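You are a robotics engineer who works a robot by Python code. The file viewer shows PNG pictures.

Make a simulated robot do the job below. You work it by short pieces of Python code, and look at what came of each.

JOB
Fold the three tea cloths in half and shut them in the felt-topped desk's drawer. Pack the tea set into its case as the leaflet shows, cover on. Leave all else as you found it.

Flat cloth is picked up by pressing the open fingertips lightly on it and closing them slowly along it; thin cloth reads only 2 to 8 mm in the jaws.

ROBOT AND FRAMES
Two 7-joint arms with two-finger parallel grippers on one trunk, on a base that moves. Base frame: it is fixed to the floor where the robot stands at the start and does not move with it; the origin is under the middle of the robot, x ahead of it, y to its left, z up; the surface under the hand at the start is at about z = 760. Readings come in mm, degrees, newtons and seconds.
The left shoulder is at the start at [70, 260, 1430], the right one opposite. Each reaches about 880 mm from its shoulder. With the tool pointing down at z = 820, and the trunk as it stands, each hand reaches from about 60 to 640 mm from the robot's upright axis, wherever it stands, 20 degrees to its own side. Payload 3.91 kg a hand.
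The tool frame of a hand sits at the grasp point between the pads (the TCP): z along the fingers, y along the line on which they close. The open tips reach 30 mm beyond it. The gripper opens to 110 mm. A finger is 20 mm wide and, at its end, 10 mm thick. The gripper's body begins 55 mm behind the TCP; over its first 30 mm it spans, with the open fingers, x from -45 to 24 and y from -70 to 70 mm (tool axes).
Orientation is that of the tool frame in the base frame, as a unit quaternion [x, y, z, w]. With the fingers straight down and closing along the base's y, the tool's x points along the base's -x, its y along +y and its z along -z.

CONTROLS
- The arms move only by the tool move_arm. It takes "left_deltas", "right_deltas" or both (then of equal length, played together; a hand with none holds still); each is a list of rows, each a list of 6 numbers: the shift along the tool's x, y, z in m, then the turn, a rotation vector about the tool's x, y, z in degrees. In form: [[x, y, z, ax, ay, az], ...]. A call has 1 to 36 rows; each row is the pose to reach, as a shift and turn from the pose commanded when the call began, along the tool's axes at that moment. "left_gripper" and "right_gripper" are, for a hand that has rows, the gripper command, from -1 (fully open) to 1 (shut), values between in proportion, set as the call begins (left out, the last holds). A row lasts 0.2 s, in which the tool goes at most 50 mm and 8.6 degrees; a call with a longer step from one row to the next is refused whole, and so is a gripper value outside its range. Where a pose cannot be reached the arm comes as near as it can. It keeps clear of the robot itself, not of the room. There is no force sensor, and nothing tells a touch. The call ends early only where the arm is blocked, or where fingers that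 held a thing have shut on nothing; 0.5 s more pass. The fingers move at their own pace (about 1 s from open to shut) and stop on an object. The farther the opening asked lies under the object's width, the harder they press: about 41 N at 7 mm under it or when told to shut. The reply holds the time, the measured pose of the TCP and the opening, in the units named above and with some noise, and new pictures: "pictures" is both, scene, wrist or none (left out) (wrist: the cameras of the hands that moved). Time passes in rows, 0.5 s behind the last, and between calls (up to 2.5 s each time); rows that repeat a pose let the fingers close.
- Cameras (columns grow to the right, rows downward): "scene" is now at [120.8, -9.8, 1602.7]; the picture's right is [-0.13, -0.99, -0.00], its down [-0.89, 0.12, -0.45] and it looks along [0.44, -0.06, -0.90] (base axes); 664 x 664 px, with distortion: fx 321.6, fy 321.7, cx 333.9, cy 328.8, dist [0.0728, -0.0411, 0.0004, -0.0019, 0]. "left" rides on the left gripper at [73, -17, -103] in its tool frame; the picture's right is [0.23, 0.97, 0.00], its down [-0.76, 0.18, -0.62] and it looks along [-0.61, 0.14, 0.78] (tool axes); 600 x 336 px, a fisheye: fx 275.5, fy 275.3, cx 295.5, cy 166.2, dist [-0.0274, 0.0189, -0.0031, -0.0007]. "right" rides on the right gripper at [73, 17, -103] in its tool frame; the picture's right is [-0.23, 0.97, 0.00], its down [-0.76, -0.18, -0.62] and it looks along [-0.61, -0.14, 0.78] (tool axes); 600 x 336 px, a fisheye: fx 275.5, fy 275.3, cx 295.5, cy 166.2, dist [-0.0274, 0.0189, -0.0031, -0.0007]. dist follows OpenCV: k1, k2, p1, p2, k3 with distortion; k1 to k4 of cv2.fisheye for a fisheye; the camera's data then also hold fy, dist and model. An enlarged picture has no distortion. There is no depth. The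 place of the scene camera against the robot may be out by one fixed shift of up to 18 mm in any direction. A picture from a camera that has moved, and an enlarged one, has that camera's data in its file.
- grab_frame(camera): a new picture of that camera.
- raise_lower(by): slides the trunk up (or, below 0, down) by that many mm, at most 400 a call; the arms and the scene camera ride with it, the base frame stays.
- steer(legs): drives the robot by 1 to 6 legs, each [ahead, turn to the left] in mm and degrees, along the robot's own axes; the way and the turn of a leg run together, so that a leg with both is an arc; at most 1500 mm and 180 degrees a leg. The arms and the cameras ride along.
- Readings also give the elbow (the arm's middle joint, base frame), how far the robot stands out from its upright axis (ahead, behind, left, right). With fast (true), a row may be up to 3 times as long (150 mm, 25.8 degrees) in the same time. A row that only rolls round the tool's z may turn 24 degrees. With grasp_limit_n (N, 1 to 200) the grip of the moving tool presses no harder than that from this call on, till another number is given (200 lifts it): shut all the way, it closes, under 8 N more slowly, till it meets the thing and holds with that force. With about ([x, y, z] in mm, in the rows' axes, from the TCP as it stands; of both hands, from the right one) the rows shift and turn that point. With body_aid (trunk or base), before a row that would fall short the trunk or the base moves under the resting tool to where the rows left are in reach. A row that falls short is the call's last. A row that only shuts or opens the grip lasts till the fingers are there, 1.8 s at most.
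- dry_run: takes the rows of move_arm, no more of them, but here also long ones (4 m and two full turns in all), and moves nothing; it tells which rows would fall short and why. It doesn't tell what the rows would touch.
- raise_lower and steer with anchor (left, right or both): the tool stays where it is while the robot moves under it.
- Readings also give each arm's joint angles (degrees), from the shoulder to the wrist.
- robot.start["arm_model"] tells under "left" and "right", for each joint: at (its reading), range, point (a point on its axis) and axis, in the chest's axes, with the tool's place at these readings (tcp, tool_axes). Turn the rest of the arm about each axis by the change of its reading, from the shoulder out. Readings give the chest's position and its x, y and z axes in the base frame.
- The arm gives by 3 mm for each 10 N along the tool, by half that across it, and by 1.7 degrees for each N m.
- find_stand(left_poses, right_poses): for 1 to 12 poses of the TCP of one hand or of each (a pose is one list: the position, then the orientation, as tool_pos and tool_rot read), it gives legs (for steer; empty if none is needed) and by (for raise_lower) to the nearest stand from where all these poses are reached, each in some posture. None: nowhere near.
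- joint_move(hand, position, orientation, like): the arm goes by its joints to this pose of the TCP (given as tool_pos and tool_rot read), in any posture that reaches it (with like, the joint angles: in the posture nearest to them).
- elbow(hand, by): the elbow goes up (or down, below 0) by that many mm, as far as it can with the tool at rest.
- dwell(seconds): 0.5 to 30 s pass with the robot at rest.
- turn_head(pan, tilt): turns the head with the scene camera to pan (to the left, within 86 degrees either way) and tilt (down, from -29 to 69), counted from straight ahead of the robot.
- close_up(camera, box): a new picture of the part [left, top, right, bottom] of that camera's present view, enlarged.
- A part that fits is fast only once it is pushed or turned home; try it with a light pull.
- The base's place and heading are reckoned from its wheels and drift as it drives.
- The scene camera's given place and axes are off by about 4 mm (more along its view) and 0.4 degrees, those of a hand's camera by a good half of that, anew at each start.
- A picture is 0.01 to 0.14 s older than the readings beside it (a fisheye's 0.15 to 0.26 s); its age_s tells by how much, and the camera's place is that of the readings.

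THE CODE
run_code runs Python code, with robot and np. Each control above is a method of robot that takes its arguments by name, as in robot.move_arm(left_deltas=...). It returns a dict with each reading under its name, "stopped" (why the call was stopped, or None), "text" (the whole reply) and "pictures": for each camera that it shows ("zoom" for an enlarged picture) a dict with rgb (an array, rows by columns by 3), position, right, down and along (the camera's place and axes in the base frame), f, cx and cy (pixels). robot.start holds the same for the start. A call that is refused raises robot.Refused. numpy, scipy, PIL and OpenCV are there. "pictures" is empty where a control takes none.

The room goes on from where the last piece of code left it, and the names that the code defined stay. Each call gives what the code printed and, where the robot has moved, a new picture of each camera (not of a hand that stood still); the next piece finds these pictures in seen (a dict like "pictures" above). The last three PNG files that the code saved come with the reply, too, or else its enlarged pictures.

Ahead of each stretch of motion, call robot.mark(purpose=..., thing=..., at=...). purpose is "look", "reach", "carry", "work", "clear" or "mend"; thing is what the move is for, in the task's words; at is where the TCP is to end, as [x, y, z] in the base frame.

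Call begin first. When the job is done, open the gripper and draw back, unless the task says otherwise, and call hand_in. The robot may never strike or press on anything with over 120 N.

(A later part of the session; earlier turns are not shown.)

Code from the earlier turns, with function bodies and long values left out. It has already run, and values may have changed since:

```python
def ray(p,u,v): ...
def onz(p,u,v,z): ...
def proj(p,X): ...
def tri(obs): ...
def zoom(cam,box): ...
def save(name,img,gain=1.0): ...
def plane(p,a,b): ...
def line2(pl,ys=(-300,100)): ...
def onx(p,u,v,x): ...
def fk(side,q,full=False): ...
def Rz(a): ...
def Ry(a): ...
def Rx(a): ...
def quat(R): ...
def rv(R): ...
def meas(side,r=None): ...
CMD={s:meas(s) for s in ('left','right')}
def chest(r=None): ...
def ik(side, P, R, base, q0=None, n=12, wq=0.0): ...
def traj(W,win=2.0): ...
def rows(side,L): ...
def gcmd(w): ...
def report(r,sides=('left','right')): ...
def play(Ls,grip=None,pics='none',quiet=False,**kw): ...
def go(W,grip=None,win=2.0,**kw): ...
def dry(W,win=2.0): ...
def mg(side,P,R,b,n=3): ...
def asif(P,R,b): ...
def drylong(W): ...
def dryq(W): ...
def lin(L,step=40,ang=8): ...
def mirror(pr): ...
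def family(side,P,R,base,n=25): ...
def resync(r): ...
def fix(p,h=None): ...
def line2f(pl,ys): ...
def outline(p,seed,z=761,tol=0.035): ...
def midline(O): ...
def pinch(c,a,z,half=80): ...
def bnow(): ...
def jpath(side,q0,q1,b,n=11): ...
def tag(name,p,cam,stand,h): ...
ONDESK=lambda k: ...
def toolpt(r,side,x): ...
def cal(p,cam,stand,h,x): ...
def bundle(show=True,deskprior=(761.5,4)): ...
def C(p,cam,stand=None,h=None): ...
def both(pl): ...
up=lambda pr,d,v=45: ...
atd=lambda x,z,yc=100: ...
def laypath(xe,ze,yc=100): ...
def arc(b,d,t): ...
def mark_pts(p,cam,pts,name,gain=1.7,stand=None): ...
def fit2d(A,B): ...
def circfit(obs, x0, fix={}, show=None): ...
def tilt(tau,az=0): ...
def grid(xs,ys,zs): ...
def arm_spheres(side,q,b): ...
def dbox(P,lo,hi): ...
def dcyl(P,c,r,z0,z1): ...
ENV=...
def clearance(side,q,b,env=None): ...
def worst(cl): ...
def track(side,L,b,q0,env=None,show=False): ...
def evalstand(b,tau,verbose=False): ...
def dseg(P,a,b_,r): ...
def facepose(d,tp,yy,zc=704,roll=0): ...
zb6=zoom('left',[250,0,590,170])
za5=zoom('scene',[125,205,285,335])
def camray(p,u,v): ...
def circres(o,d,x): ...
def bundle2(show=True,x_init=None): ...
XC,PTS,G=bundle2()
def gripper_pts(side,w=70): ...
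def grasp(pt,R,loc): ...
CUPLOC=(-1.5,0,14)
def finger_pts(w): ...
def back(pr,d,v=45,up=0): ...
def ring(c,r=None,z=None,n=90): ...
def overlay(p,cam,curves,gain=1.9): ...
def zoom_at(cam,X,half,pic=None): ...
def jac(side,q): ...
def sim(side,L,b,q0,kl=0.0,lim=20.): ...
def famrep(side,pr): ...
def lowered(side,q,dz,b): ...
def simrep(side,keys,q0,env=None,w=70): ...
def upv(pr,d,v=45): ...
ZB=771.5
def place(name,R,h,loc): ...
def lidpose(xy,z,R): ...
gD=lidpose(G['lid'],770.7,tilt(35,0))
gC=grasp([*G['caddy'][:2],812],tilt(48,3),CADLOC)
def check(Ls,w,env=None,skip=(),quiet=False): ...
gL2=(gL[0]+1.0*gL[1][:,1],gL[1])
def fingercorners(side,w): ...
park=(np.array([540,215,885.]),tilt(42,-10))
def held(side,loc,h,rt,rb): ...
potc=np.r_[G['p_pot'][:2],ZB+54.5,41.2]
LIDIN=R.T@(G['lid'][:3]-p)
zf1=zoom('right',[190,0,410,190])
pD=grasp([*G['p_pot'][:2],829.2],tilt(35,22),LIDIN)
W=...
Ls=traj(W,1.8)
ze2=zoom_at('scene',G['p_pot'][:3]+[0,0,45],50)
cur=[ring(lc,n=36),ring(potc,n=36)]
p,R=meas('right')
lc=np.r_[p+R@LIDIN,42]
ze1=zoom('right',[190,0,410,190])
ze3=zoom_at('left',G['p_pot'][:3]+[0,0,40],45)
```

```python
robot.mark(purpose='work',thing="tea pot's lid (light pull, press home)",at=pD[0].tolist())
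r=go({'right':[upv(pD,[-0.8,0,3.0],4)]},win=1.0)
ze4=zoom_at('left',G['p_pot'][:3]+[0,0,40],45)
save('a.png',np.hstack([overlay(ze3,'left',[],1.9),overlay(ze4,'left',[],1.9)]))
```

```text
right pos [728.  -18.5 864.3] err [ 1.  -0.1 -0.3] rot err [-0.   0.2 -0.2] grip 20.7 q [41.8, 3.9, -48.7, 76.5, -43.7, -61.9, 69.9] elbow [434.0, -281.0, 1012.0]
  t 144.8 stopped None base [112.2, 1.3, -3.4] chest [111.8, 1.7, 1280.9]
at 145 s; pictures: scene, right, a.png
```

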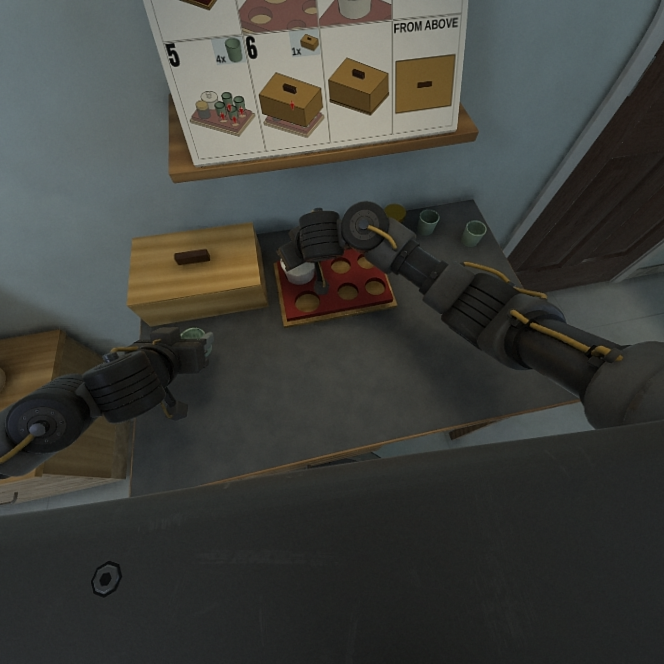

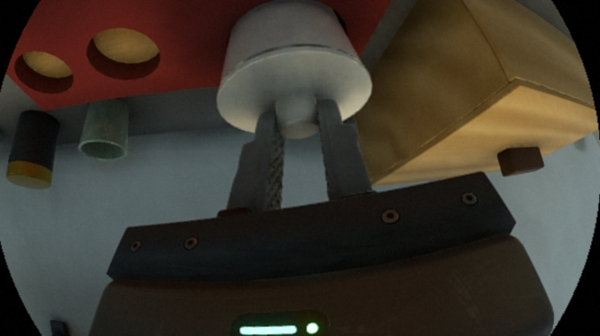

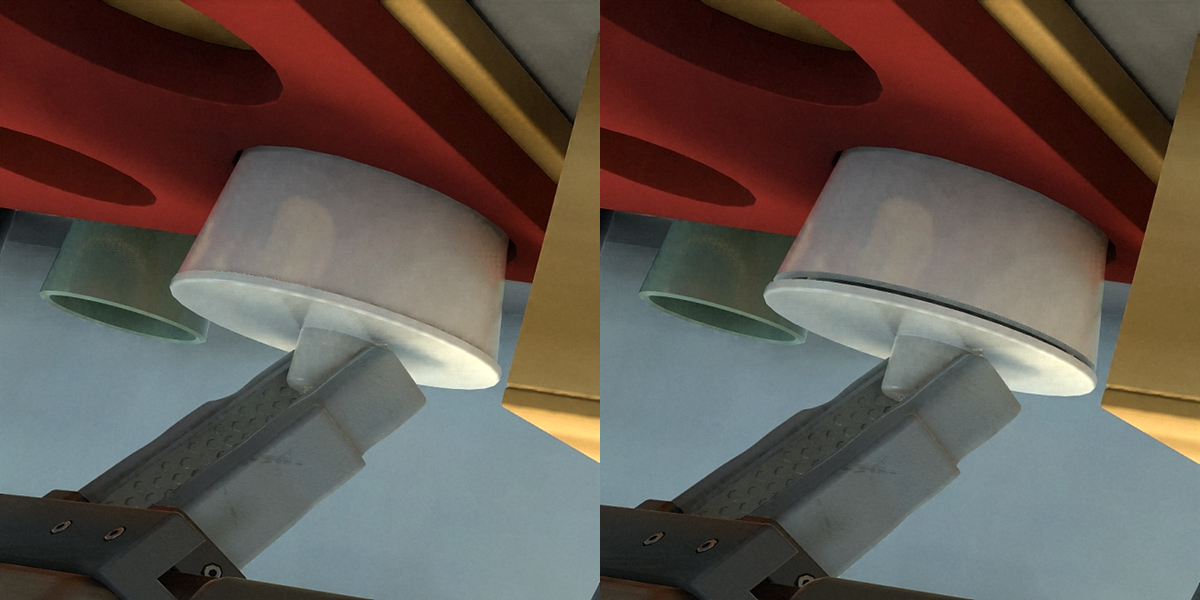

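```python
Ls=traj({'right':[upv(pD,[-0.8,0,10],6),upv(pD,[-0.8,0,1],6),upv(pD,[-1.2,0,-7.0],4)]},1.0)
r=play(Ls,grip={'right':0},grasp_limit_n=35)
p,R=meas('right'); print(p+R@LIDIN)
ze4=zoom_at('left',G['p_pot'][:3]+[0,0,40],45); ze1=zoom('right',[190,0,410,190])
save('a.png',np.hstack([overlay(ze1,'right',[],1.7),overlay(ze4,'left',[],1.9)]))
```

```text
right pos [727.8 -18.1 860.9] err [1.2 0.3 6.3] rot err [ 0.1 -0.4 -0.2] grip 20.4 q [41.7, 4.3, -50.0, 76.3, -41.5, -61.1, 69.0] elbow [433.0, -283.0, 1012.0]
  t 146.2 stopped None base [112.3, 1.3, -3.4] chest [110.8, 1.5, 1281.1]
[737.4 -14.3 828.6]
at 146 s; pictures: scene, right, a.png
```

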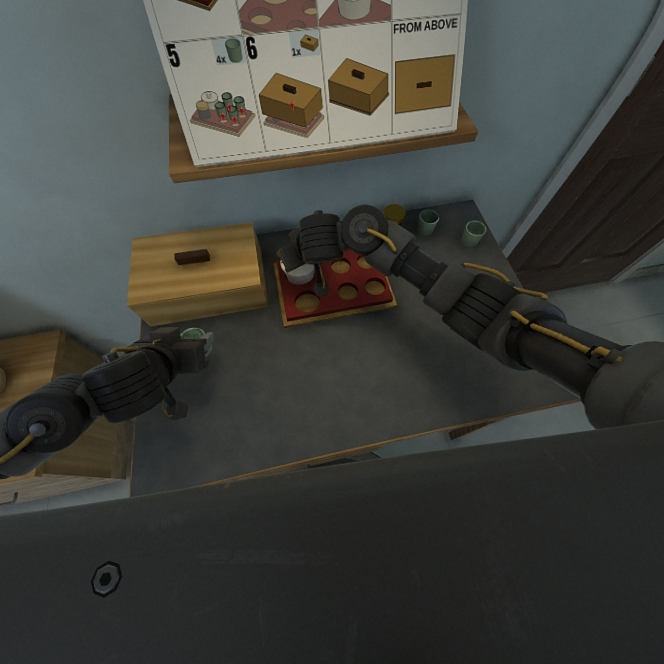

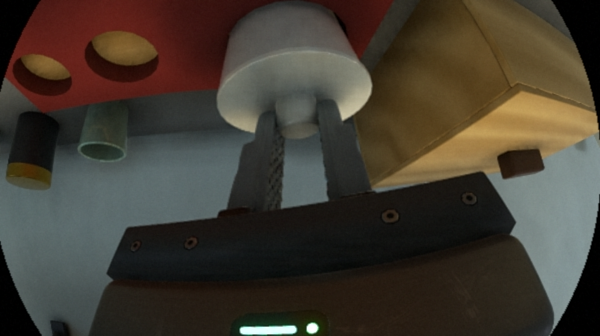

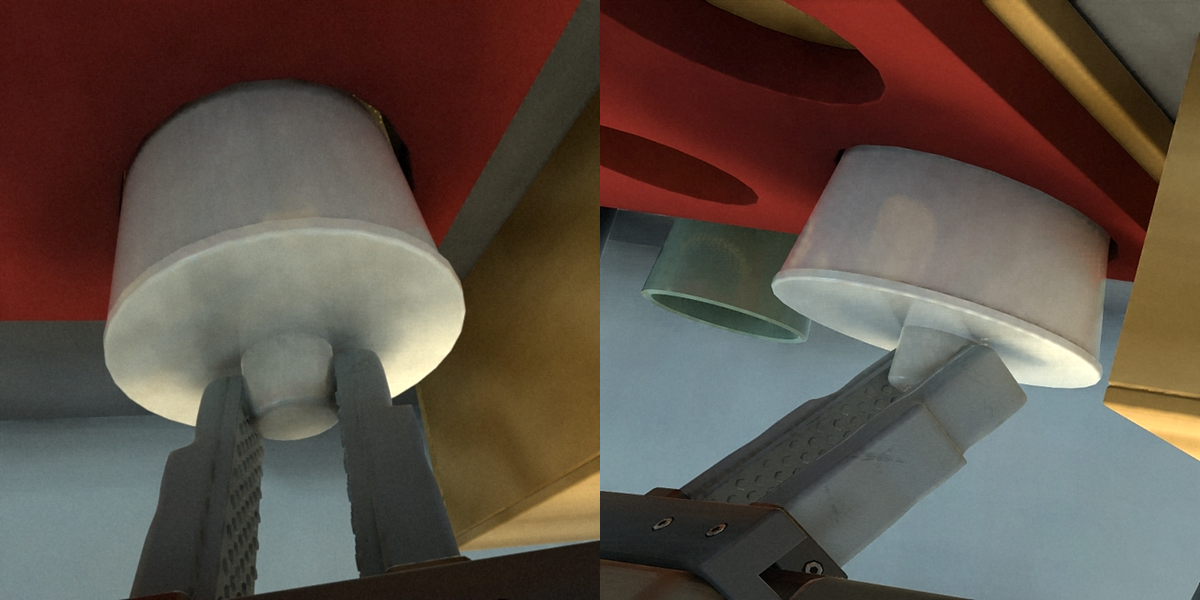

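```python
r=play({'right':[upv(pD,[-0.8,0,-0.5])[:2]]},quiet=True)
ENV['pot']=lambda P:np.minimum(dcyl(P,G['p_pot'],42,771,829),dcyl(P,G['p_pot'],11.5,829,846))
for k in ('cup2','cup3','cup4'): ENV[k]=(lambda c:lambda P:dcyl(P,c,26.2,760,806))(G[k].copy())
W={'right':[upv(pD,[-3,-1,6],5),back(pD,32,22),(np.array([680,-170,872.]),tilt(41,12)),(np.array([725,-278,848.]),tilt(47,4)),upv(back(gC,62),[0,0,-20],30)]}
Ls=traj(W,1.8); Ls['right']=[CMD['right']]+Ls['right']; assert check(Ls,80)
robot.mark(purpose='reach',thing='tea caddy',at=gC[0].tolist())
r=play(Ls,grip={'right':80},grasp_limit_n=200)
zf1=zoom_at('right',G['caddy'][:3]-[0,0,35],95); zf2=zoom_at('scene',G['p_pot'][:3]+[0,0,25],55)
save('a.png',np.hstack([overlay(zf1,'right',[ring(G['caddy'],n=36),ring(G['caddy_b'],n=36)],2.2),overlay(zf2,'scene',[ring(np.r_[G['p_pot'][:2],828.6,42],n=24),ring(G['p_caddy'],n=24)],1.5)[:600]]))
print(clearance('right',r['right_joint angles'],bnow())[0])
```

```text
right 14 rows; arm/hand/fingers {'shelf': [33, 78, 154], 'tray': [120, 46, 28], 'cover': [155, 61, 37], 'pot': [147, 66, 2], 'cup3': [189, 94, 29]} margin 27 end q [ 36.  28. -46.  77. -18. -43.  61.] elbow [ 379. -433. 1016.]
every row is in reach
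  right pos [ 792.5 -288.4  842.4] err [ 0.9 -0.3 -0.5] rot err [-0.  -0.1  0.1] grip 80.4 q [36.9, 28.2, -46.8, 76.7, -18.2, -42.8, 61.2] elbow [380.0, -434.0, 1018.0]
  t 150.5 stopped None base [112.2, 1.3, -3.4] chest [111.8, 1.5, 1280.4]
{'shelf': (60, 113), 'wall': (195, 136), 'desk': (141, 69), 'tray': (120, 47), 'cover': (321, 291), 'brkR': (77, 111), 'brkL': (388, 364), 'pot': (223, 168), 'cup2': (200, 107), 'cup3': (189, 93), 'cup4': (198, 120)}
at 151 s; pictures: scene, right, a.png
```

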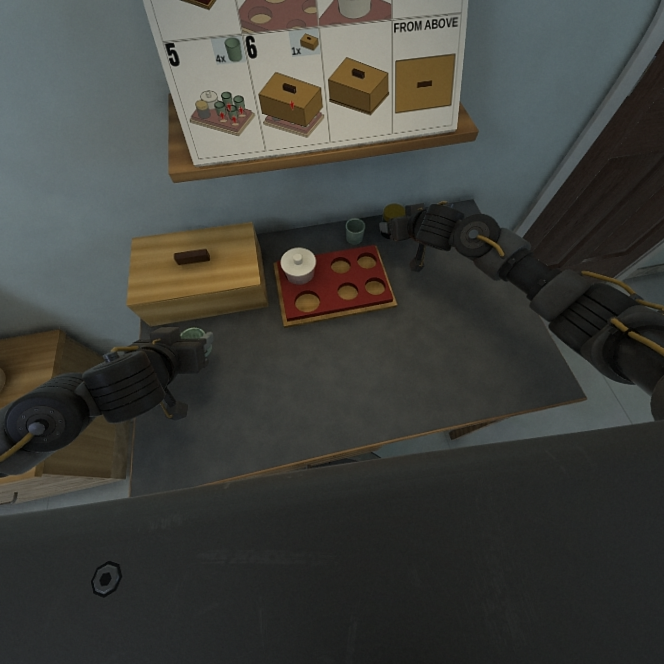

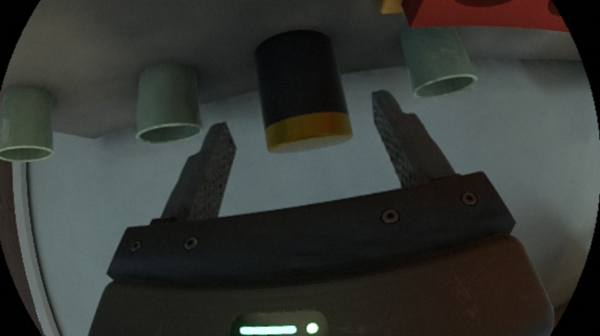

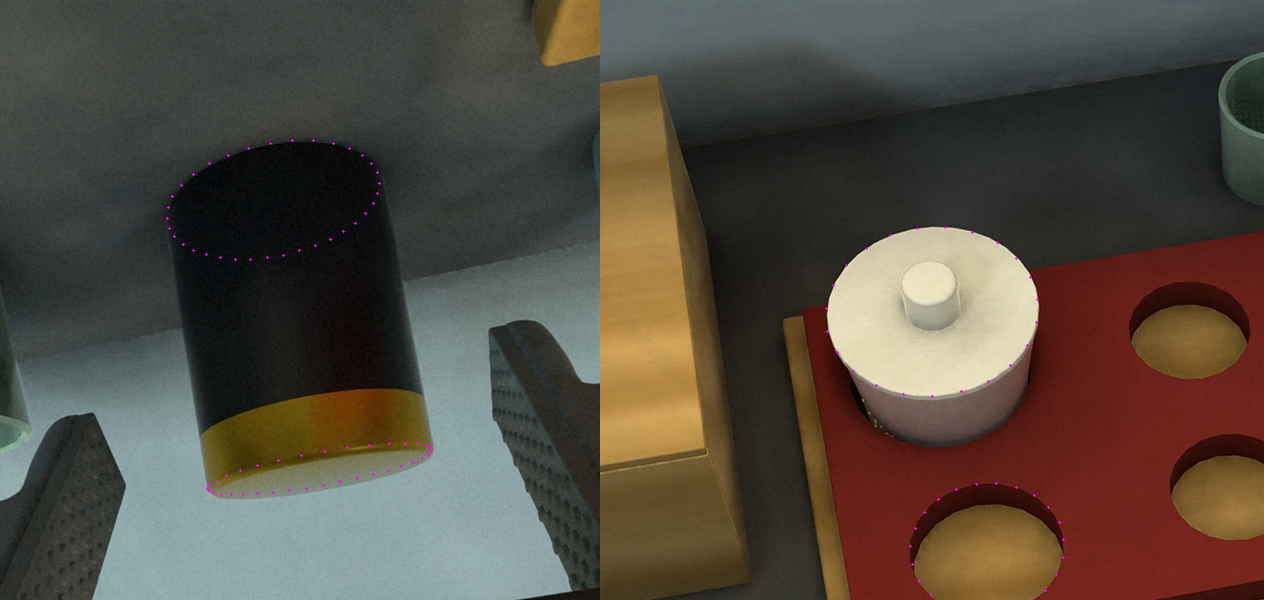

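```python
def bias(side,pr,d=(-0.8,0,0)): return (pr[0]+np.array(d,float),pr[1])
Ls=traj({'right':[upv(back(gC,22),[0,0,-6],22),bias('right',gC)+(11,)]},1.5); assert check(Ls,80,skip=('desk',))
r=play(Ls)
r=play({'right':[CMD['right']]},grip={'right':0},grasp_limit_n=25)
assert 52<r['right_grip_width']<60
p,R=meas('right'); CADIN=R.T@(np.r_[G['caddy'][:2],759.8]-p); print(CADIN); CADIN[1]=0
pC=bias('right',grasp([*G['p_caddy'][:2],ZB],tilt(48,22),CADIN))
W={'right':[upv(gC,[-4,0,13],10),upv(gC,[-32,0,28],22),(gC[0]+[-100,25,48],tilt(48,8),40),upv(pC,[-2,-95,36],42),upv(pC,[0,-18,33],30),upv(pC,[0,0,23],12)]}
Ls=traj(W,1.8); assert check(Ls,58,skip=('desk',))
def objclear(Ls,loc,rad,names,side='right'):
    out={}
    for P_,R_ in Ls[side]:
        c=P_+R_@np.array(loc,float); pts=ring(np.r_[c,rad],n=24)
        for k in names: out[k]=round(min(out.get(k,999),ENV[k](pts).min()),1)
    print('load clearance',out); return min(out.values())
assert objclear(Ls,CADIN,28.5,('tray','pot','cup2','cup3'))>4
robot.mark(purpose='carry',thing='tea caddy into its pocket',at=pC[0].tolist())
r=play(Ls)
p,R=meas('right'); cb=np.r_[p+R@CADIN,28.1]; print(cb,G['p_caddy'])
ze1=zoom('right',[190,0,410,190]); ze2=zoom_at('scene',G['p_caddy'][:3]+[0,0,25],50); ze3=zoom_at('left',G['p_caddy'][:3]+[0,0,25],50)
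cur=[ring(cb,n=30),ring(G['p_caddy'],n=30)]
save('a.png',overlay(ze1,'right',cur,2.4)); save('b.png',overlay(ze2,'scene',cur,1.8)); save('c.png',overlay(ze3,'left',cur,2.2))
```

```text
right 5 rows; arm/hand/fingers {'tray': [99, 28, 29], 'cup2': [155, 62, 26], 'cup3': [147, 48, 17]} margin 45 end q [ 42.  22. -49.  60. -16. -35.  57.] elbow [ 416. -396. 1028.]
every row is in reach
  right pos [ 837.5 -286.7  821.3] err [ 0.7 -1.  -0.1] rot err [-0.  -0.1  0.1] grip 80.4 q [42.1, 21.8, -48.2, 59.8, -15.6, -34.6, 56.5] elbow [415.0, -396.0, 1027.0]
  t 151.8 stopped None base [112.2, 1.3, -3.4] chest [112.0, 1.7, 1280.4]
  right pos [ 837.3 -286.2  821.4] err [ 0.5 -0.5  0. ] rot err [-0.2 -0.1  0.2] grip 57.0 q [42.1, 21.7, -48.2, 59.8, -15.6, -34.7, 56.4] elbow [416.0, -396.0, 1027.0]
  t 153.2 stopped None base [112.2, 1.3, -3.4] chest [111.6, 1.6, 1280.4]
[38.6  0.6 49.2]
right 15 rows; arm/hand/fingers {'tray': [102, 30, 39], 'pot': [195, 113, 28], 'cup2': [157, 64, 37], 'cup3': [150, 50, 28]} margin 36 end q [ 31.  16. -68. 101.  -0. -63.  50.] elbow [ 363. -353.  969.]
every row is in reach
load clearance {'tray': np.float64(6.5), 'pot': np.float64(18.6), 'cup2': np.float64(49.7), 'cup3': np.float64(43.3)}
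  right pos [639.4 -24.9 855.6] err [ 0.9 -0.5 -0.5] rot err [-0.1 -0.1 -0.1] grip 57.0 q [31.6, 16.4, -68.5, 100.7, 0.3, -63.4, 50.3] elbow [365.0, -353.0, 970.0]
  t 156.5 stopped None base [112.2, 1.3, -3.4] chest [111.9, 1.6, 1280.4]
[649.5 -21.  794.   28.1] [649.2 -20.4 787.4  30.5]
at 157 s; pictures: scene, right, a.png, b.png, c.png
```

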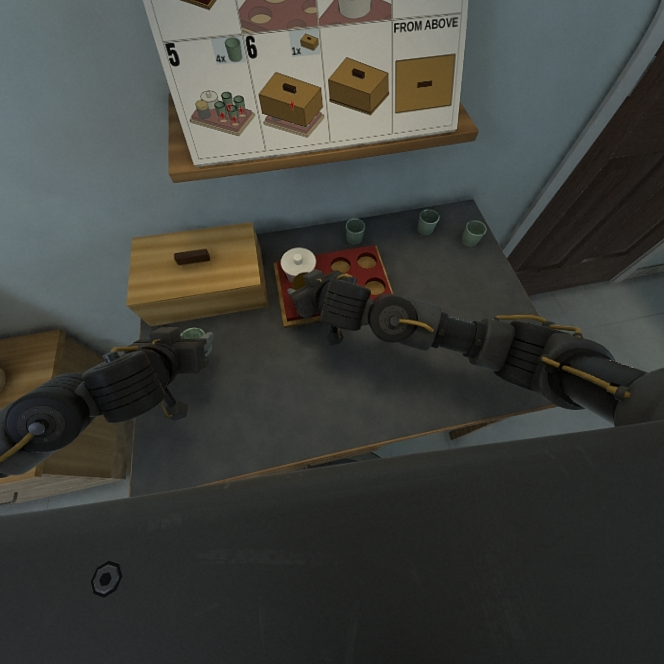

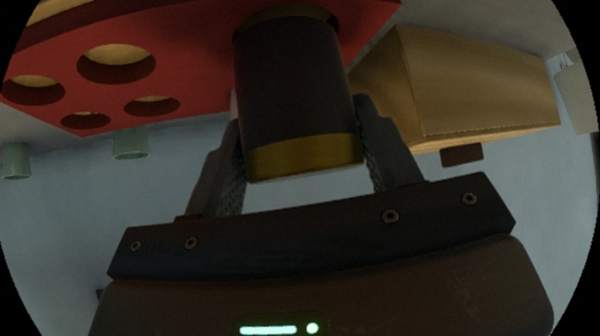

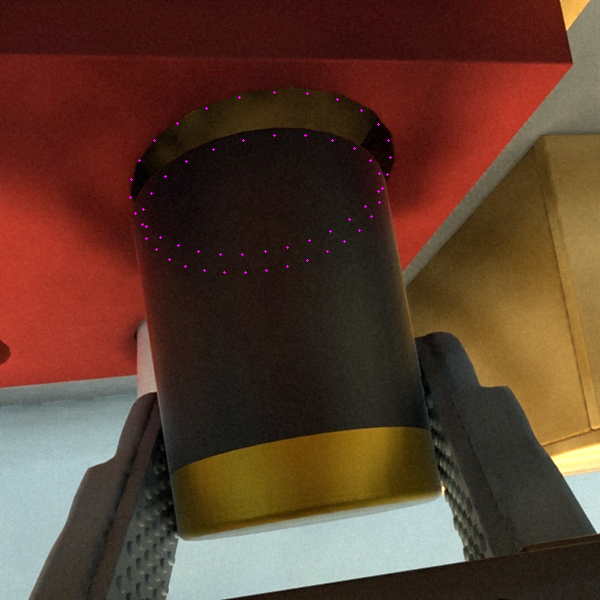

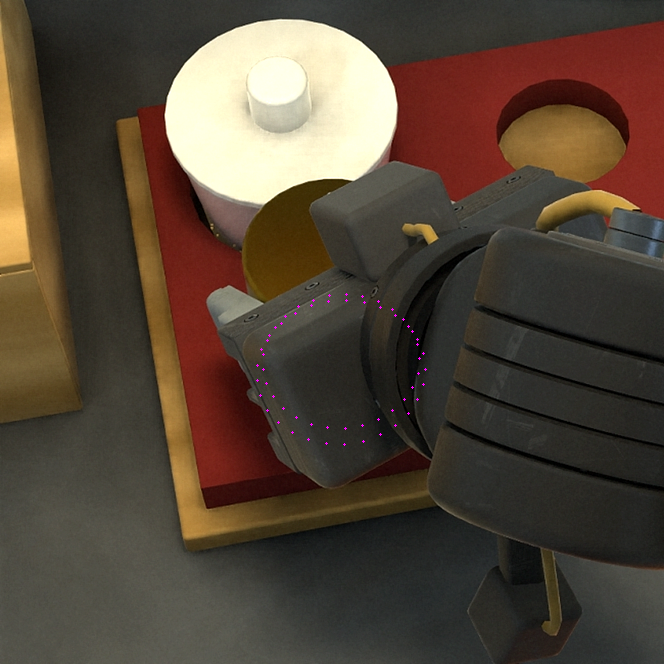

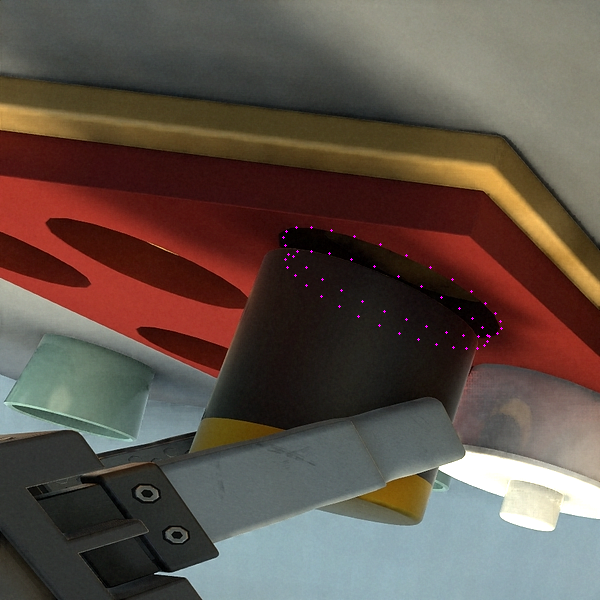

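```python
qr_,ql_=C(ze1,'right'),C(ze3,'left')
a_=circfit([(qr_,[(134,203),(275,128),(200,147),(340,136),(385,170)]),(ql_,[(267,255),(290,248),(380,272),(450,308),(477,343)])],cb,fix={3:28.3},show='caddy foot')
b_=circfit([(qr_,[(130,193),(275,90),(394,155),(340,98),(200,110)]),(ql_,[(279,237),(300,226),(400,250),(500,332)])],G['p_caddy'],fix={3:30.5},show='pocket')
dxy=np.r_[b_[:2]-a_[:2],0]; print(dxy)
dxy=0.5*(dxy+np.array([1.4,1.8,0])); assert np.linalg.norm(dxy)<4
pC2=(pC[0]+dxy,pC[1])
r=go({'right':[upv(pC2,[0,0,20],4),upv(pC2,[0,0,11],5)]},win=1.0)
ez=meas('right')[0][2]-CMD['right'][0][2]
if ez<0.9:
    r=go({'right':[upv(pC2,[0,0,-2.5],6)]},win=1.0)
p,R=meas('right'); print(p+R@CADIN)
ze1=zoom('right',[190,0,410,190]); ze3=zoom_at('left',G['p_caddy'][:3]+[0,0,25],50)
save('a.png',np.hstack([overlay(ze1,'right',[],2.4),overlay(ze3,'left',[ring(np.r_[G['p_caddy'][:2],ZB+71.2,28.8],n=24)],2.2)]))
```

```text
caddy foot [645.7 -22.2 795.8  28.3] rms 0.57
pocket [648.2 -20.1 787.9  30.5] rms 0.61
[2.6 2.1 0. ]
  right pos [641.3 -22.2 844.1] err [ 0.8  0.3 -0. ] rot err [-0.1 -0.1 -0.1] grip 57.0 q [31.6, 15.9, -69.9, 98.4, 2.2, -61.6, 49.7] elbow [365.0, -350.0, 969.0]
  t 157.6 stopped None base [112.2, 1.3, -3.4] chest [111.9, 1.6, 1280.4]
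  right pos [641.6 -22.6 833.3] err [ 1.1 -0.1  2.7] rot err [-0.1 -0.3 -0.1] grip 57.0 q [32.1, 16.1, -72.0, 96.5, 4.0, -59.6, 50.0] elbow [367.0, -351.0, 971.0]
  t 158.7 stopped None base [112.2, 1.3, -3.4] chest [111.1, 1.6, 1281.0]
[651.9 -18.7 771.7]
at 159 s; pictures: scene, right, a.png
```

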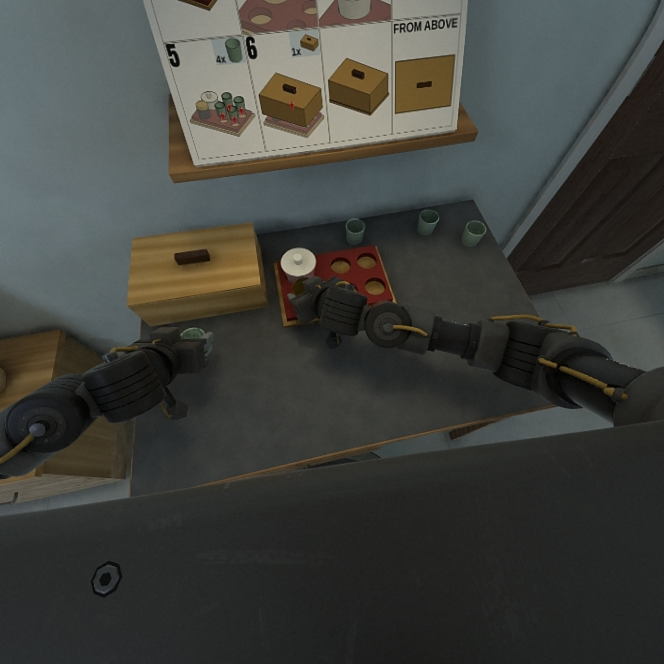

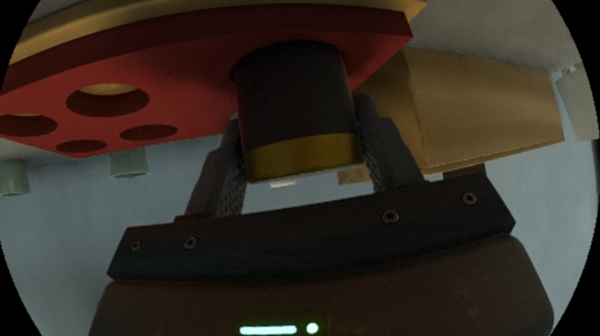

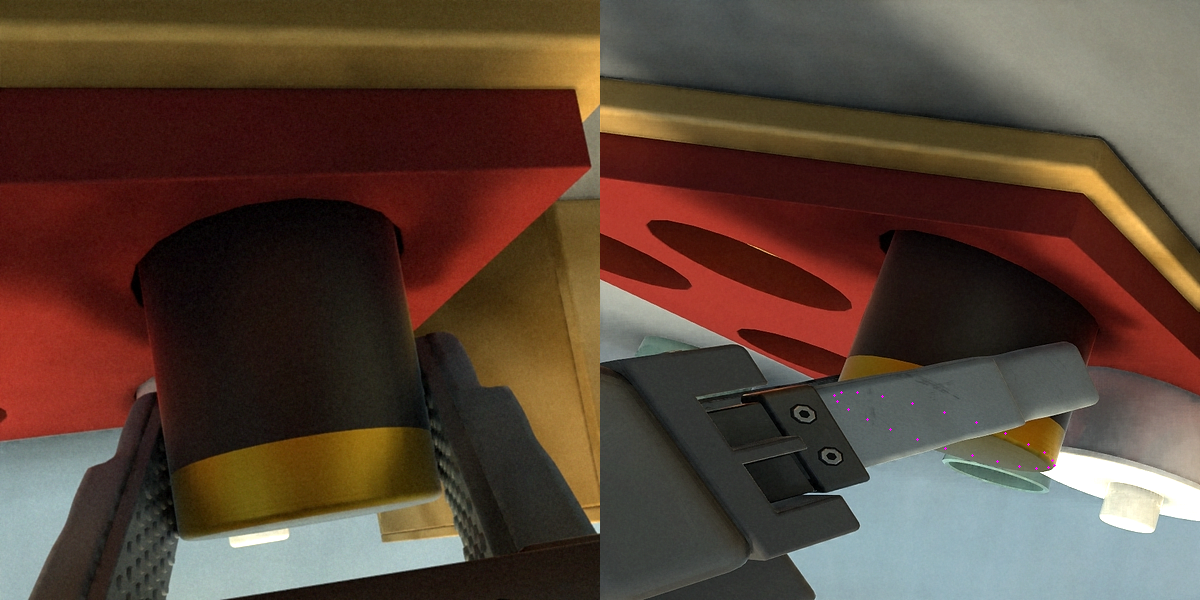

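```python
ENV['caddy']=lambda P:dcyl(P,G['p_caddy'],29,771,843)
cupenv={k:ENV.pop(k) for k in ('cup2',)}
g2=bias('right',grasp(G['cup2'][:3],tilt(42,10),CUPLOC))
W={'right':[upv(pC2,[0,0,0.5],4),back(pC2,22,14),back(pC2,52,28,5),(np.array([650,-150,872.]),tilt(45,16)),upv(back(g2,62),[0,0,-12],35)]}
Ls=traj(W,1.8); Ls['right']=[CMD['right']]+Ls['right']; assert check(Ls,73)
robot.mark(purpose='reach',thing='second cup',at=g2[0].tolist())
r=play(Ls,grip={'right':73},grasp_limit_n=200)
zf1=zoom_at('right',G['cup2'][:3]-[0,0,20],85); zf2=zoom_at('scene',G['p_caddy'][:3]+[30,0,25],55)
save('a.png',np.hstack([overlay(zf1,'right',[ring(G['cup2'],n=36)],2.2),overlay(zf2,'scene',[ring(np.r_[G['p_pot'][:2],828.6,42],n=24),ring(np.r_[G['p_caddy'][:2],ZB+71.2,28.8],n=24),ring(G['p_BL'],n=24),ring(G['p_FL'],n=24)],1.5)[:600]]))
```

```text
right 14 rows; arm/hand/fingers {'shelf': [36, 97, 180], 'tray': [129, 61, 15], 'pot': [168, 87, 22], 'caddy': [114, 32, 3]} margin 34 end q [ 39.  18. -43.  74. -28. -50.  59.] elbow [ 408. -371. 1010.]
every row is in reach
  right pos [ 792.2 -189.6  849.2] err [ 0.5  0.3 -0.1] rot err [ 0.2 -0.2 -0.2] grip 72.9 q [38.3, 17.2, -41.7, 74.6, -27.7, -50.9, 57.4] elbow [406.0, -369.0, 1007.0]
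  t 162.4 stopped None base [112.2, 1.3, -3.4] chest [111.8, 1.5, 1280.7]
at 162 s; pictures: scene, right, a.png
```

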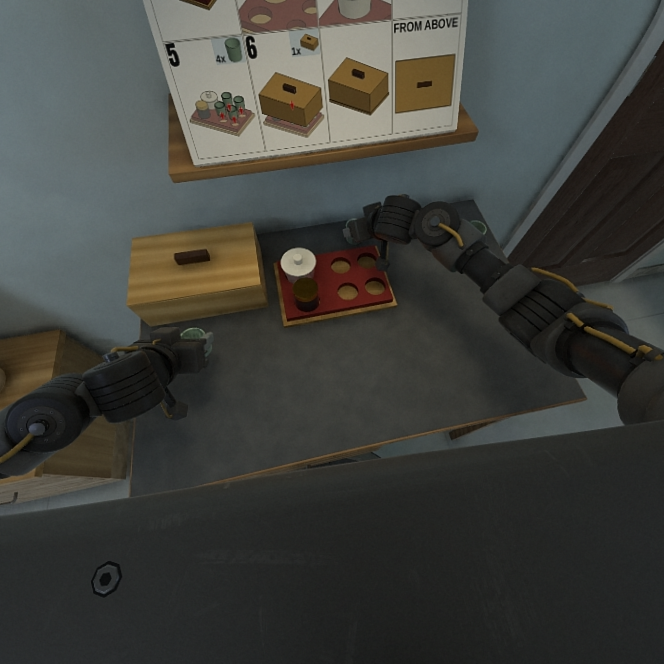

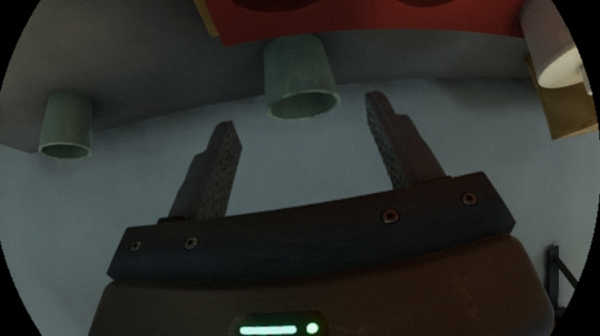

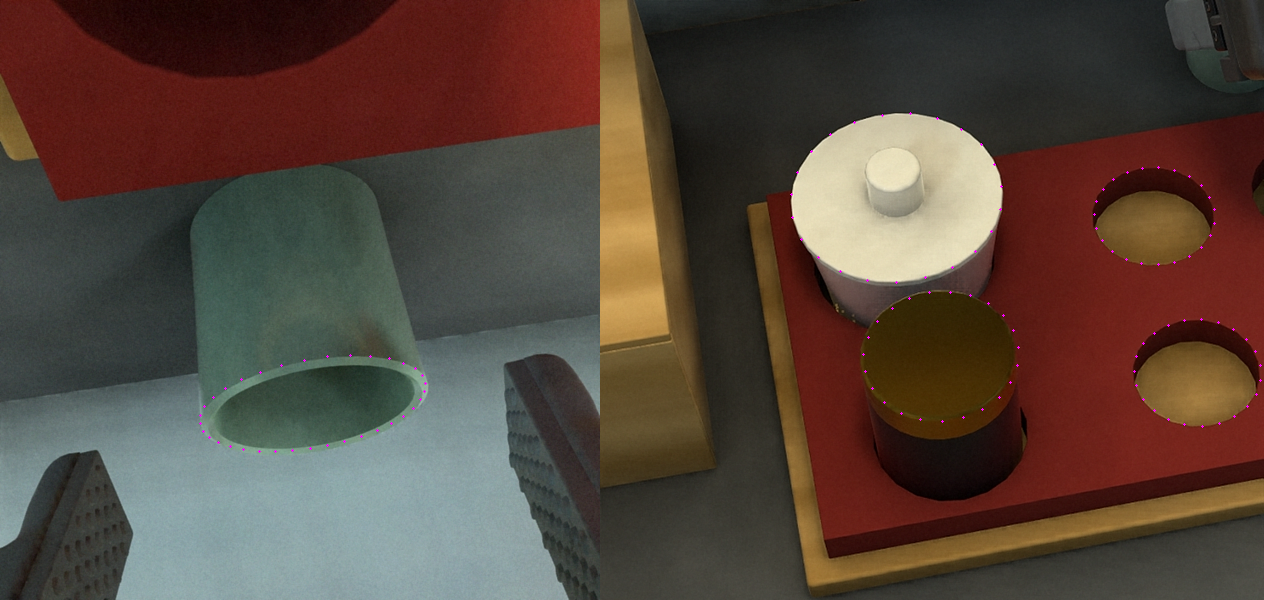

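```python
def takecup(side,g,c):
    Ls=traj({side:[upv(back(g,22),[0,0,-2],22),g+(11,)]},1.5); assert check(Ls,73,skip=('desk',))
    play(Ls,quiet=True); r=play({side:[CMD[side]]},grip={side:0},grasp_limit_n=20)
    assert 47<r[side+'_grip_width']<53
    p,R=meas(side); loc=R.T@(np.r_[c[:2],759.8]-p); print('in hand',loc); loc[1]=0; return loc
IN2=takecup('right',g2,G['cup2'])
IN1=gL2[1].T@(np.r_[G['cup1'][:2],759.8]-np.array([832.8,5.0,815.7])); print(IN1); IN1[1]=0
p1=grasp([G['p_BL'][0],G['p_BL'][1]+0.3,ZB],tilt(42,-10),IN1)
waitR=(np.array([690,-335,868.]),tilt(42,22))
W={'right':[upv(g2,[-1,0,14],10),upv(g2,[-8,-10,40],20),(np.array([765,-270,864.]),tilt(42,15),40),waitR,waitR,waitR],
   'left':[(np.array([545,195,890.]),park[1],20),(np.array([555,150,898.]),park[1],30),(np.array([590,10,912.]),park[1]),(np.array([650,-95,895.]),park[1]),upv(p1,[-12,0,36],35),upv(p1,[0,0,23],12)]}
Ls=traj(W,1.8); assert check(Ls,52,skip=('desk',))
assert objclear(Ls,IN2,23,('tray','cup3'))>4 and objclear(Ls,IN1,24,('tray','pot','caddy','cover'),'left')>4
robot.mark(purpose='carry',thing='first cup into its pocket',at=p1[0].tolist())
r=play(Ls)
def hoverlook(side,loc,pk,other=True):
    o='left' if side=='right' else 'right'; p,R=meas(side); cb=np.r_[p+R@loc,22.6]; print('foot',cb,'pocket',G[pk])
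    z1=zoom(side,[205,0,395,180]); z2=zoom_at(o,G[pk][:3]+[0,0,20],45); z3=zoom_at('scene',G[pk][:3]+[0,0,20],45)
    cur=[ring(cb,n=24),ring(G[pk],n=24)]
    save('a.png',overlay(z1,side,cur,2.3)); save('b.png',overlay(z2,o,cur,2.3)); save('c.png',overlay(z3,'scene',cur,1.8)); return cb,C(z1,side),C(z2,o),C(z3,'scene')
HL=hoverlook('left',IN1,'p_BL')
```

```text
right 5 rows; arm/hand/fingers {'shelf': [39, 103, 195], 'tray': [102, 27, 27]} margin 35 end q [ 44.  12. -46.  56. -21. -41.  52.] elbow [ 436. -333. 1024.]
every row is in reach
  right pos [ 833.3 -183.   815.5] err [ 0.7 -0.3  0.3] rot err [ 0.  -0.1 -0.2] grip 50.4 q [43.4, 11.5, -45.3, 56.0, -20.8, -40.6, 51.1] elbow [436.0, -332.0, 1023.0]
  t 165.2 stopped None base [112.2, 1.3, -3.4] chest [111.8, 1.5, 1280.7]
in hand [29.5  0.3 48.4]
[29.9 -1.3 48.3]
right 15 rows; arm/hand/fingers {'shelf': [24, 86, 175], 'tray': [105, 30, 34], 'brkR': [38, 89, 133]} margin 35 end q [ 26.  40. -28.  94. -49. -35.  63.] elbow [ 309. -503. 1024.]
left 15 rows; arm/hand/fingers {'tray': [125, 62, 33], 'pot': [128, 48, 24], 'caddy': [75, 35, 24]} margin 11 end q [ 40.  -7. -64.  66.   7. -67.  52.] elbow [ 442.  168. 1005.]
every row is in reach
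load clearance {'tray': np.float64(14.1), 'cup3': np.float64(80.1)}
load clearance {'tray': np.float64(6.5), 'pot': np.float64(37.4), 'caddy': np.float64(3.3), 'cover': np.float64(58.2)}
Traceback (most recent call last):
  File "code103", line 14, in <module>
    assert objclear(Ls,IN2,23,('tray','cup3'))>4 and objclear(Ls,IN1,24,('tray','pot','caddy','cover'),'left')>4
           ^^^^^^^^^^^^^^^^^^^^^^^^^^^^^^^^^^^^^^^^^^^^^^^^^^^^^^^^^^^^^^^^^^^^^^^^^^^^^^^^^^^^^^^^^^^^^^^^^^^^^
AssertionError
at 165 s; pictures: scene, right
```

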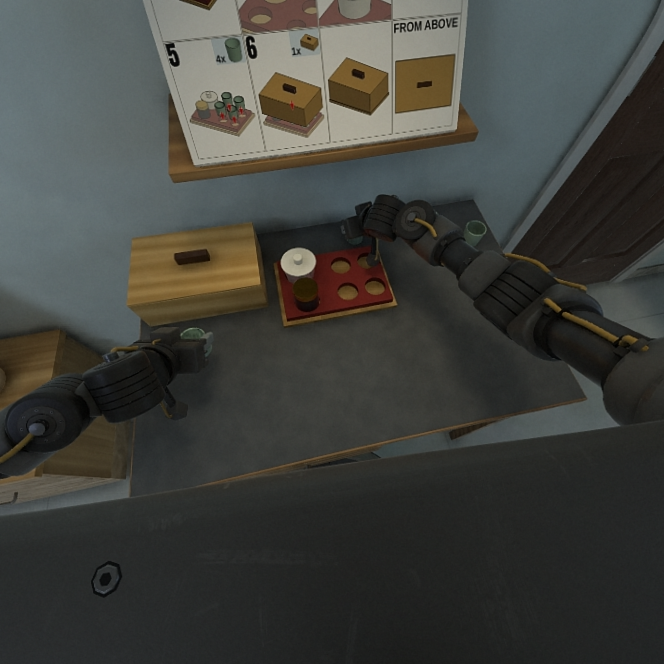

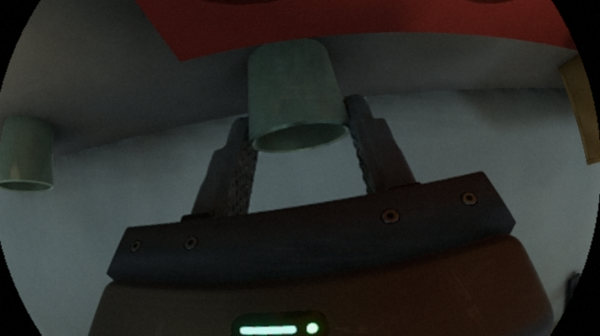

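```python
def hoverlook(side,loc,pk,other=True):
    o='left' if side=='right' else 'right'; p,R=meas(side); cb=np.r_[p+R@loc,22.6]; print('foot',cb,'pocket',G[pk])
    z1=zoom(side,[205,0,395,180]); z2=zoom_at(o,G[pk][:3]+[0,0,20],45); z3=zoom_at('scene',G[pk][:3]+[0,0,20],45)
    cur=[ring(cb,n=24),ring(G[pk],n=24)]
    save('a.png',overlay(z1,side,cur,2.3)); save('b.png',overlay(z2,o,cur,2.3)); save('c.png',overlay(z3,'scene',cur,1.8)); return cb,C(z1,side),C(z2,o),C(z3,'scene')
W['left']=[(np.array([543,190,888.]),park[1],20),(np.array([548,140,893.]),park[1],30),(np.array([566,-25,900.]),park[1]),(np.array([625,-112,888.]),park[1]),upv(p1,[-12,0,36],35),upv(p1,[0,0,23],12)]
Ls=traj(W,1.8); assert check(Ls,52,skip=('desk',))
assert objclear(Ls,IN2,23,('tray','cup3'))>4 and objclear(Ls,IN1,24,('tray','pot','caddy','cover'),'left')>5
robot.mark(purpose='carry',thing='first cup into its pocket',at=p1[0].tolist())
r=play(Ls)
HL=hoverlook('left',IN1,'p_BL')
```

```text
right 16 rows; arm/hand/fingers {'shelf': [24, 86, 175], 'tray': [105, 30, 34], 'brkR': [38, 89, 133]} margin 35 end q [ 26.  40. -28.  94. -49. -35.  63.] elbow [ 309. -503. 1024.]
left 16 rows; arm/hand/fingers {'tray': [136, 62, 33], 'pot': [137, 48, 24], 'caddy': [92, 35, 22]} margin 11 end q [ 61.  -6. -90.  62. -37. -57. 119.] elbow [ 519.  168. 1101.]
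every row is in reach
load clearance {'tray': np.float64(14.0), 'cup3': np.float64(80.0)}
load clearance {'tray': np.float64(6.5), 'pot': np.float64(40.0), 'caddy': np.float64(11.3), 'cover': np.float64(77.8)}
  right pos [ 690.4 -335.1  867.5] err [ 0.4 -0.1 -0.5] rot err [-0.1  0.2 -0.3] grip 50.4 q [26.7, 40.5, -29.4, 94.4, -48.8, -34.9, 63.6] elbow [310.0, -506.0, 1027.0]
  left pos [ 729.9 -118.8  850.8] err [0.2 0.  0.4] rot err [-0.2  0.  -0. ] grip 50.1 q [50.3, -4.1, -74.8, 64.9, -20.3, -65.2, 89.1] elbow [487.0, 183.0, 1048.0]
  t 168.7 stopped None base [112.2, 1.3, -3.4] chest [112.0, 1.1, 1281.0]
foot [ 739.8 -120.8  794.9   22.6] pocket [ 739.6 -120.9  787.5   25.5]
at 169 s; pictures: scene, right, left, a.png, b.png, c.png
```

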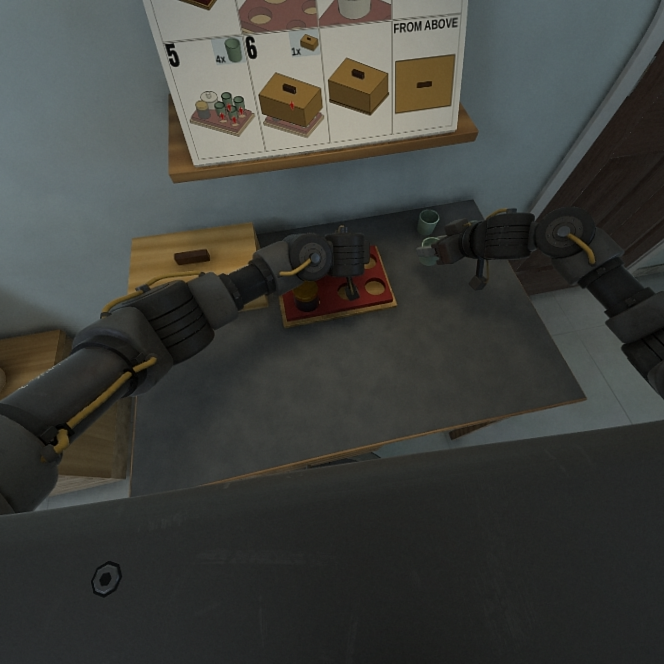

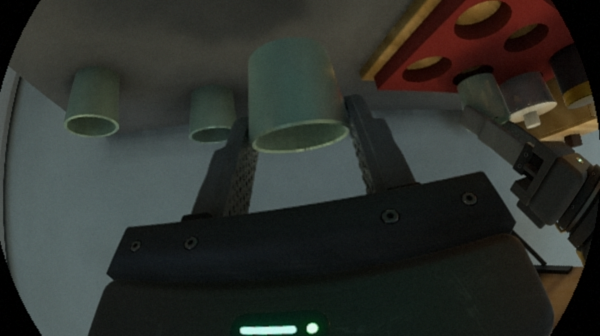

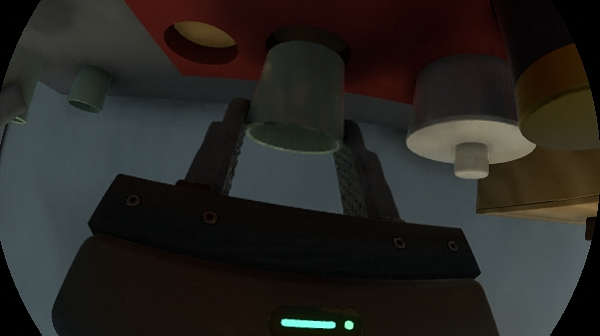

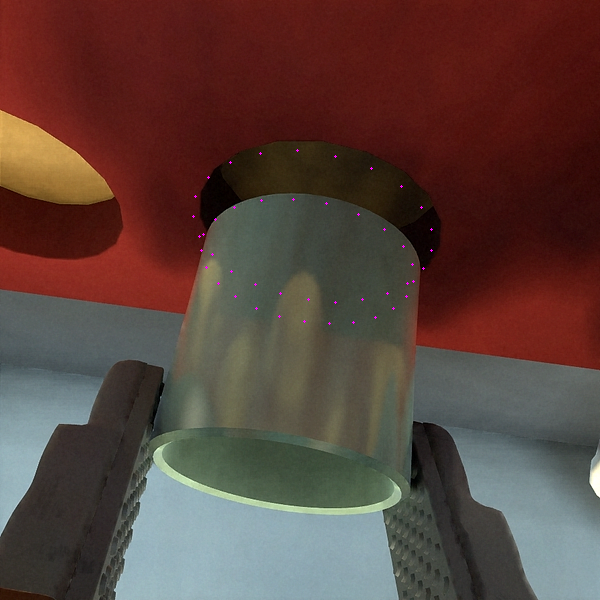

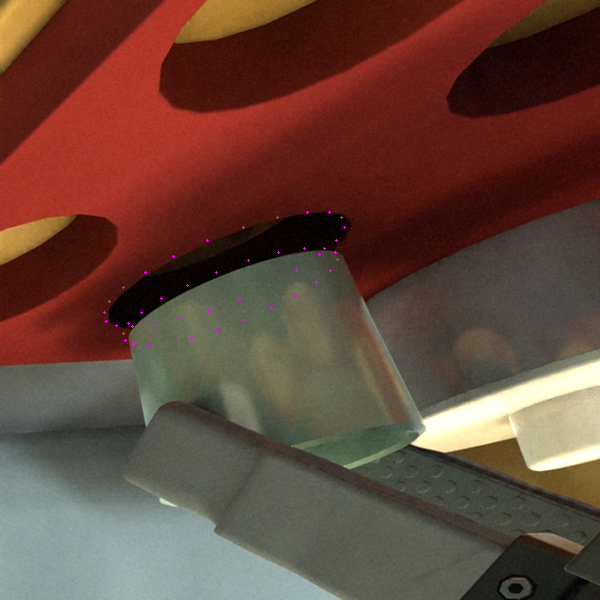

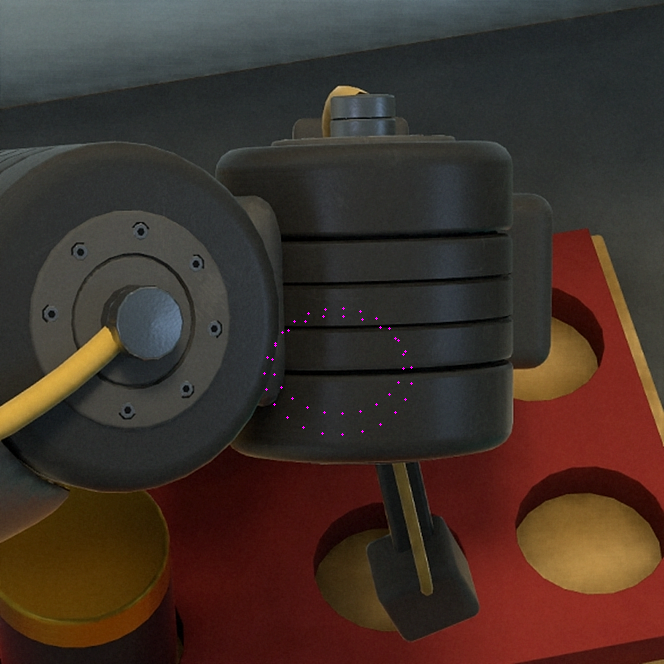

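```python
p1b=(p1[0]+[-0.2,0.5,0],p1[1])
r=go({'left':[upv(p1b,[0,0,9],7),upv(p1b,[0,0,-2.5],5)]},win=1.3)
p,R=meas('left'); print(p+R@IN1)
z1=zoom('left',[205,0,395,180]); z2=zoom_at('right',G['p_BL'][:3]+[0,0,20],45)
save('a.png',np.hstack([overlay(z1,'left',[],2.3),overlay(z2,'right',[ring(np.r_[G['p_BL'][:2],ZB+46,26.1],n=24)],2.3)]))
save('b.png',zb6,1.9); save('c.png',za5,1.6)
```

```text
left pos [ 729.9 -118.   827.6] err [0.4 0.3 2.7] rot err [-0.3 -0.1 -0.1] grip 50.1 q [49.9, -4.7, -78.3, 61.1, -16.5, -61.7, 88.6] elbow [483.0, 179.0, 1045.0]
  t 170.0 stopped None base [112.3, 1.3, -3.4] chest [111.5, 1.3, 1281.1]
[ 739.9 -120.1  771.7]
at 170 s; pictures: scene, left, a.png, b.png, c.png
```

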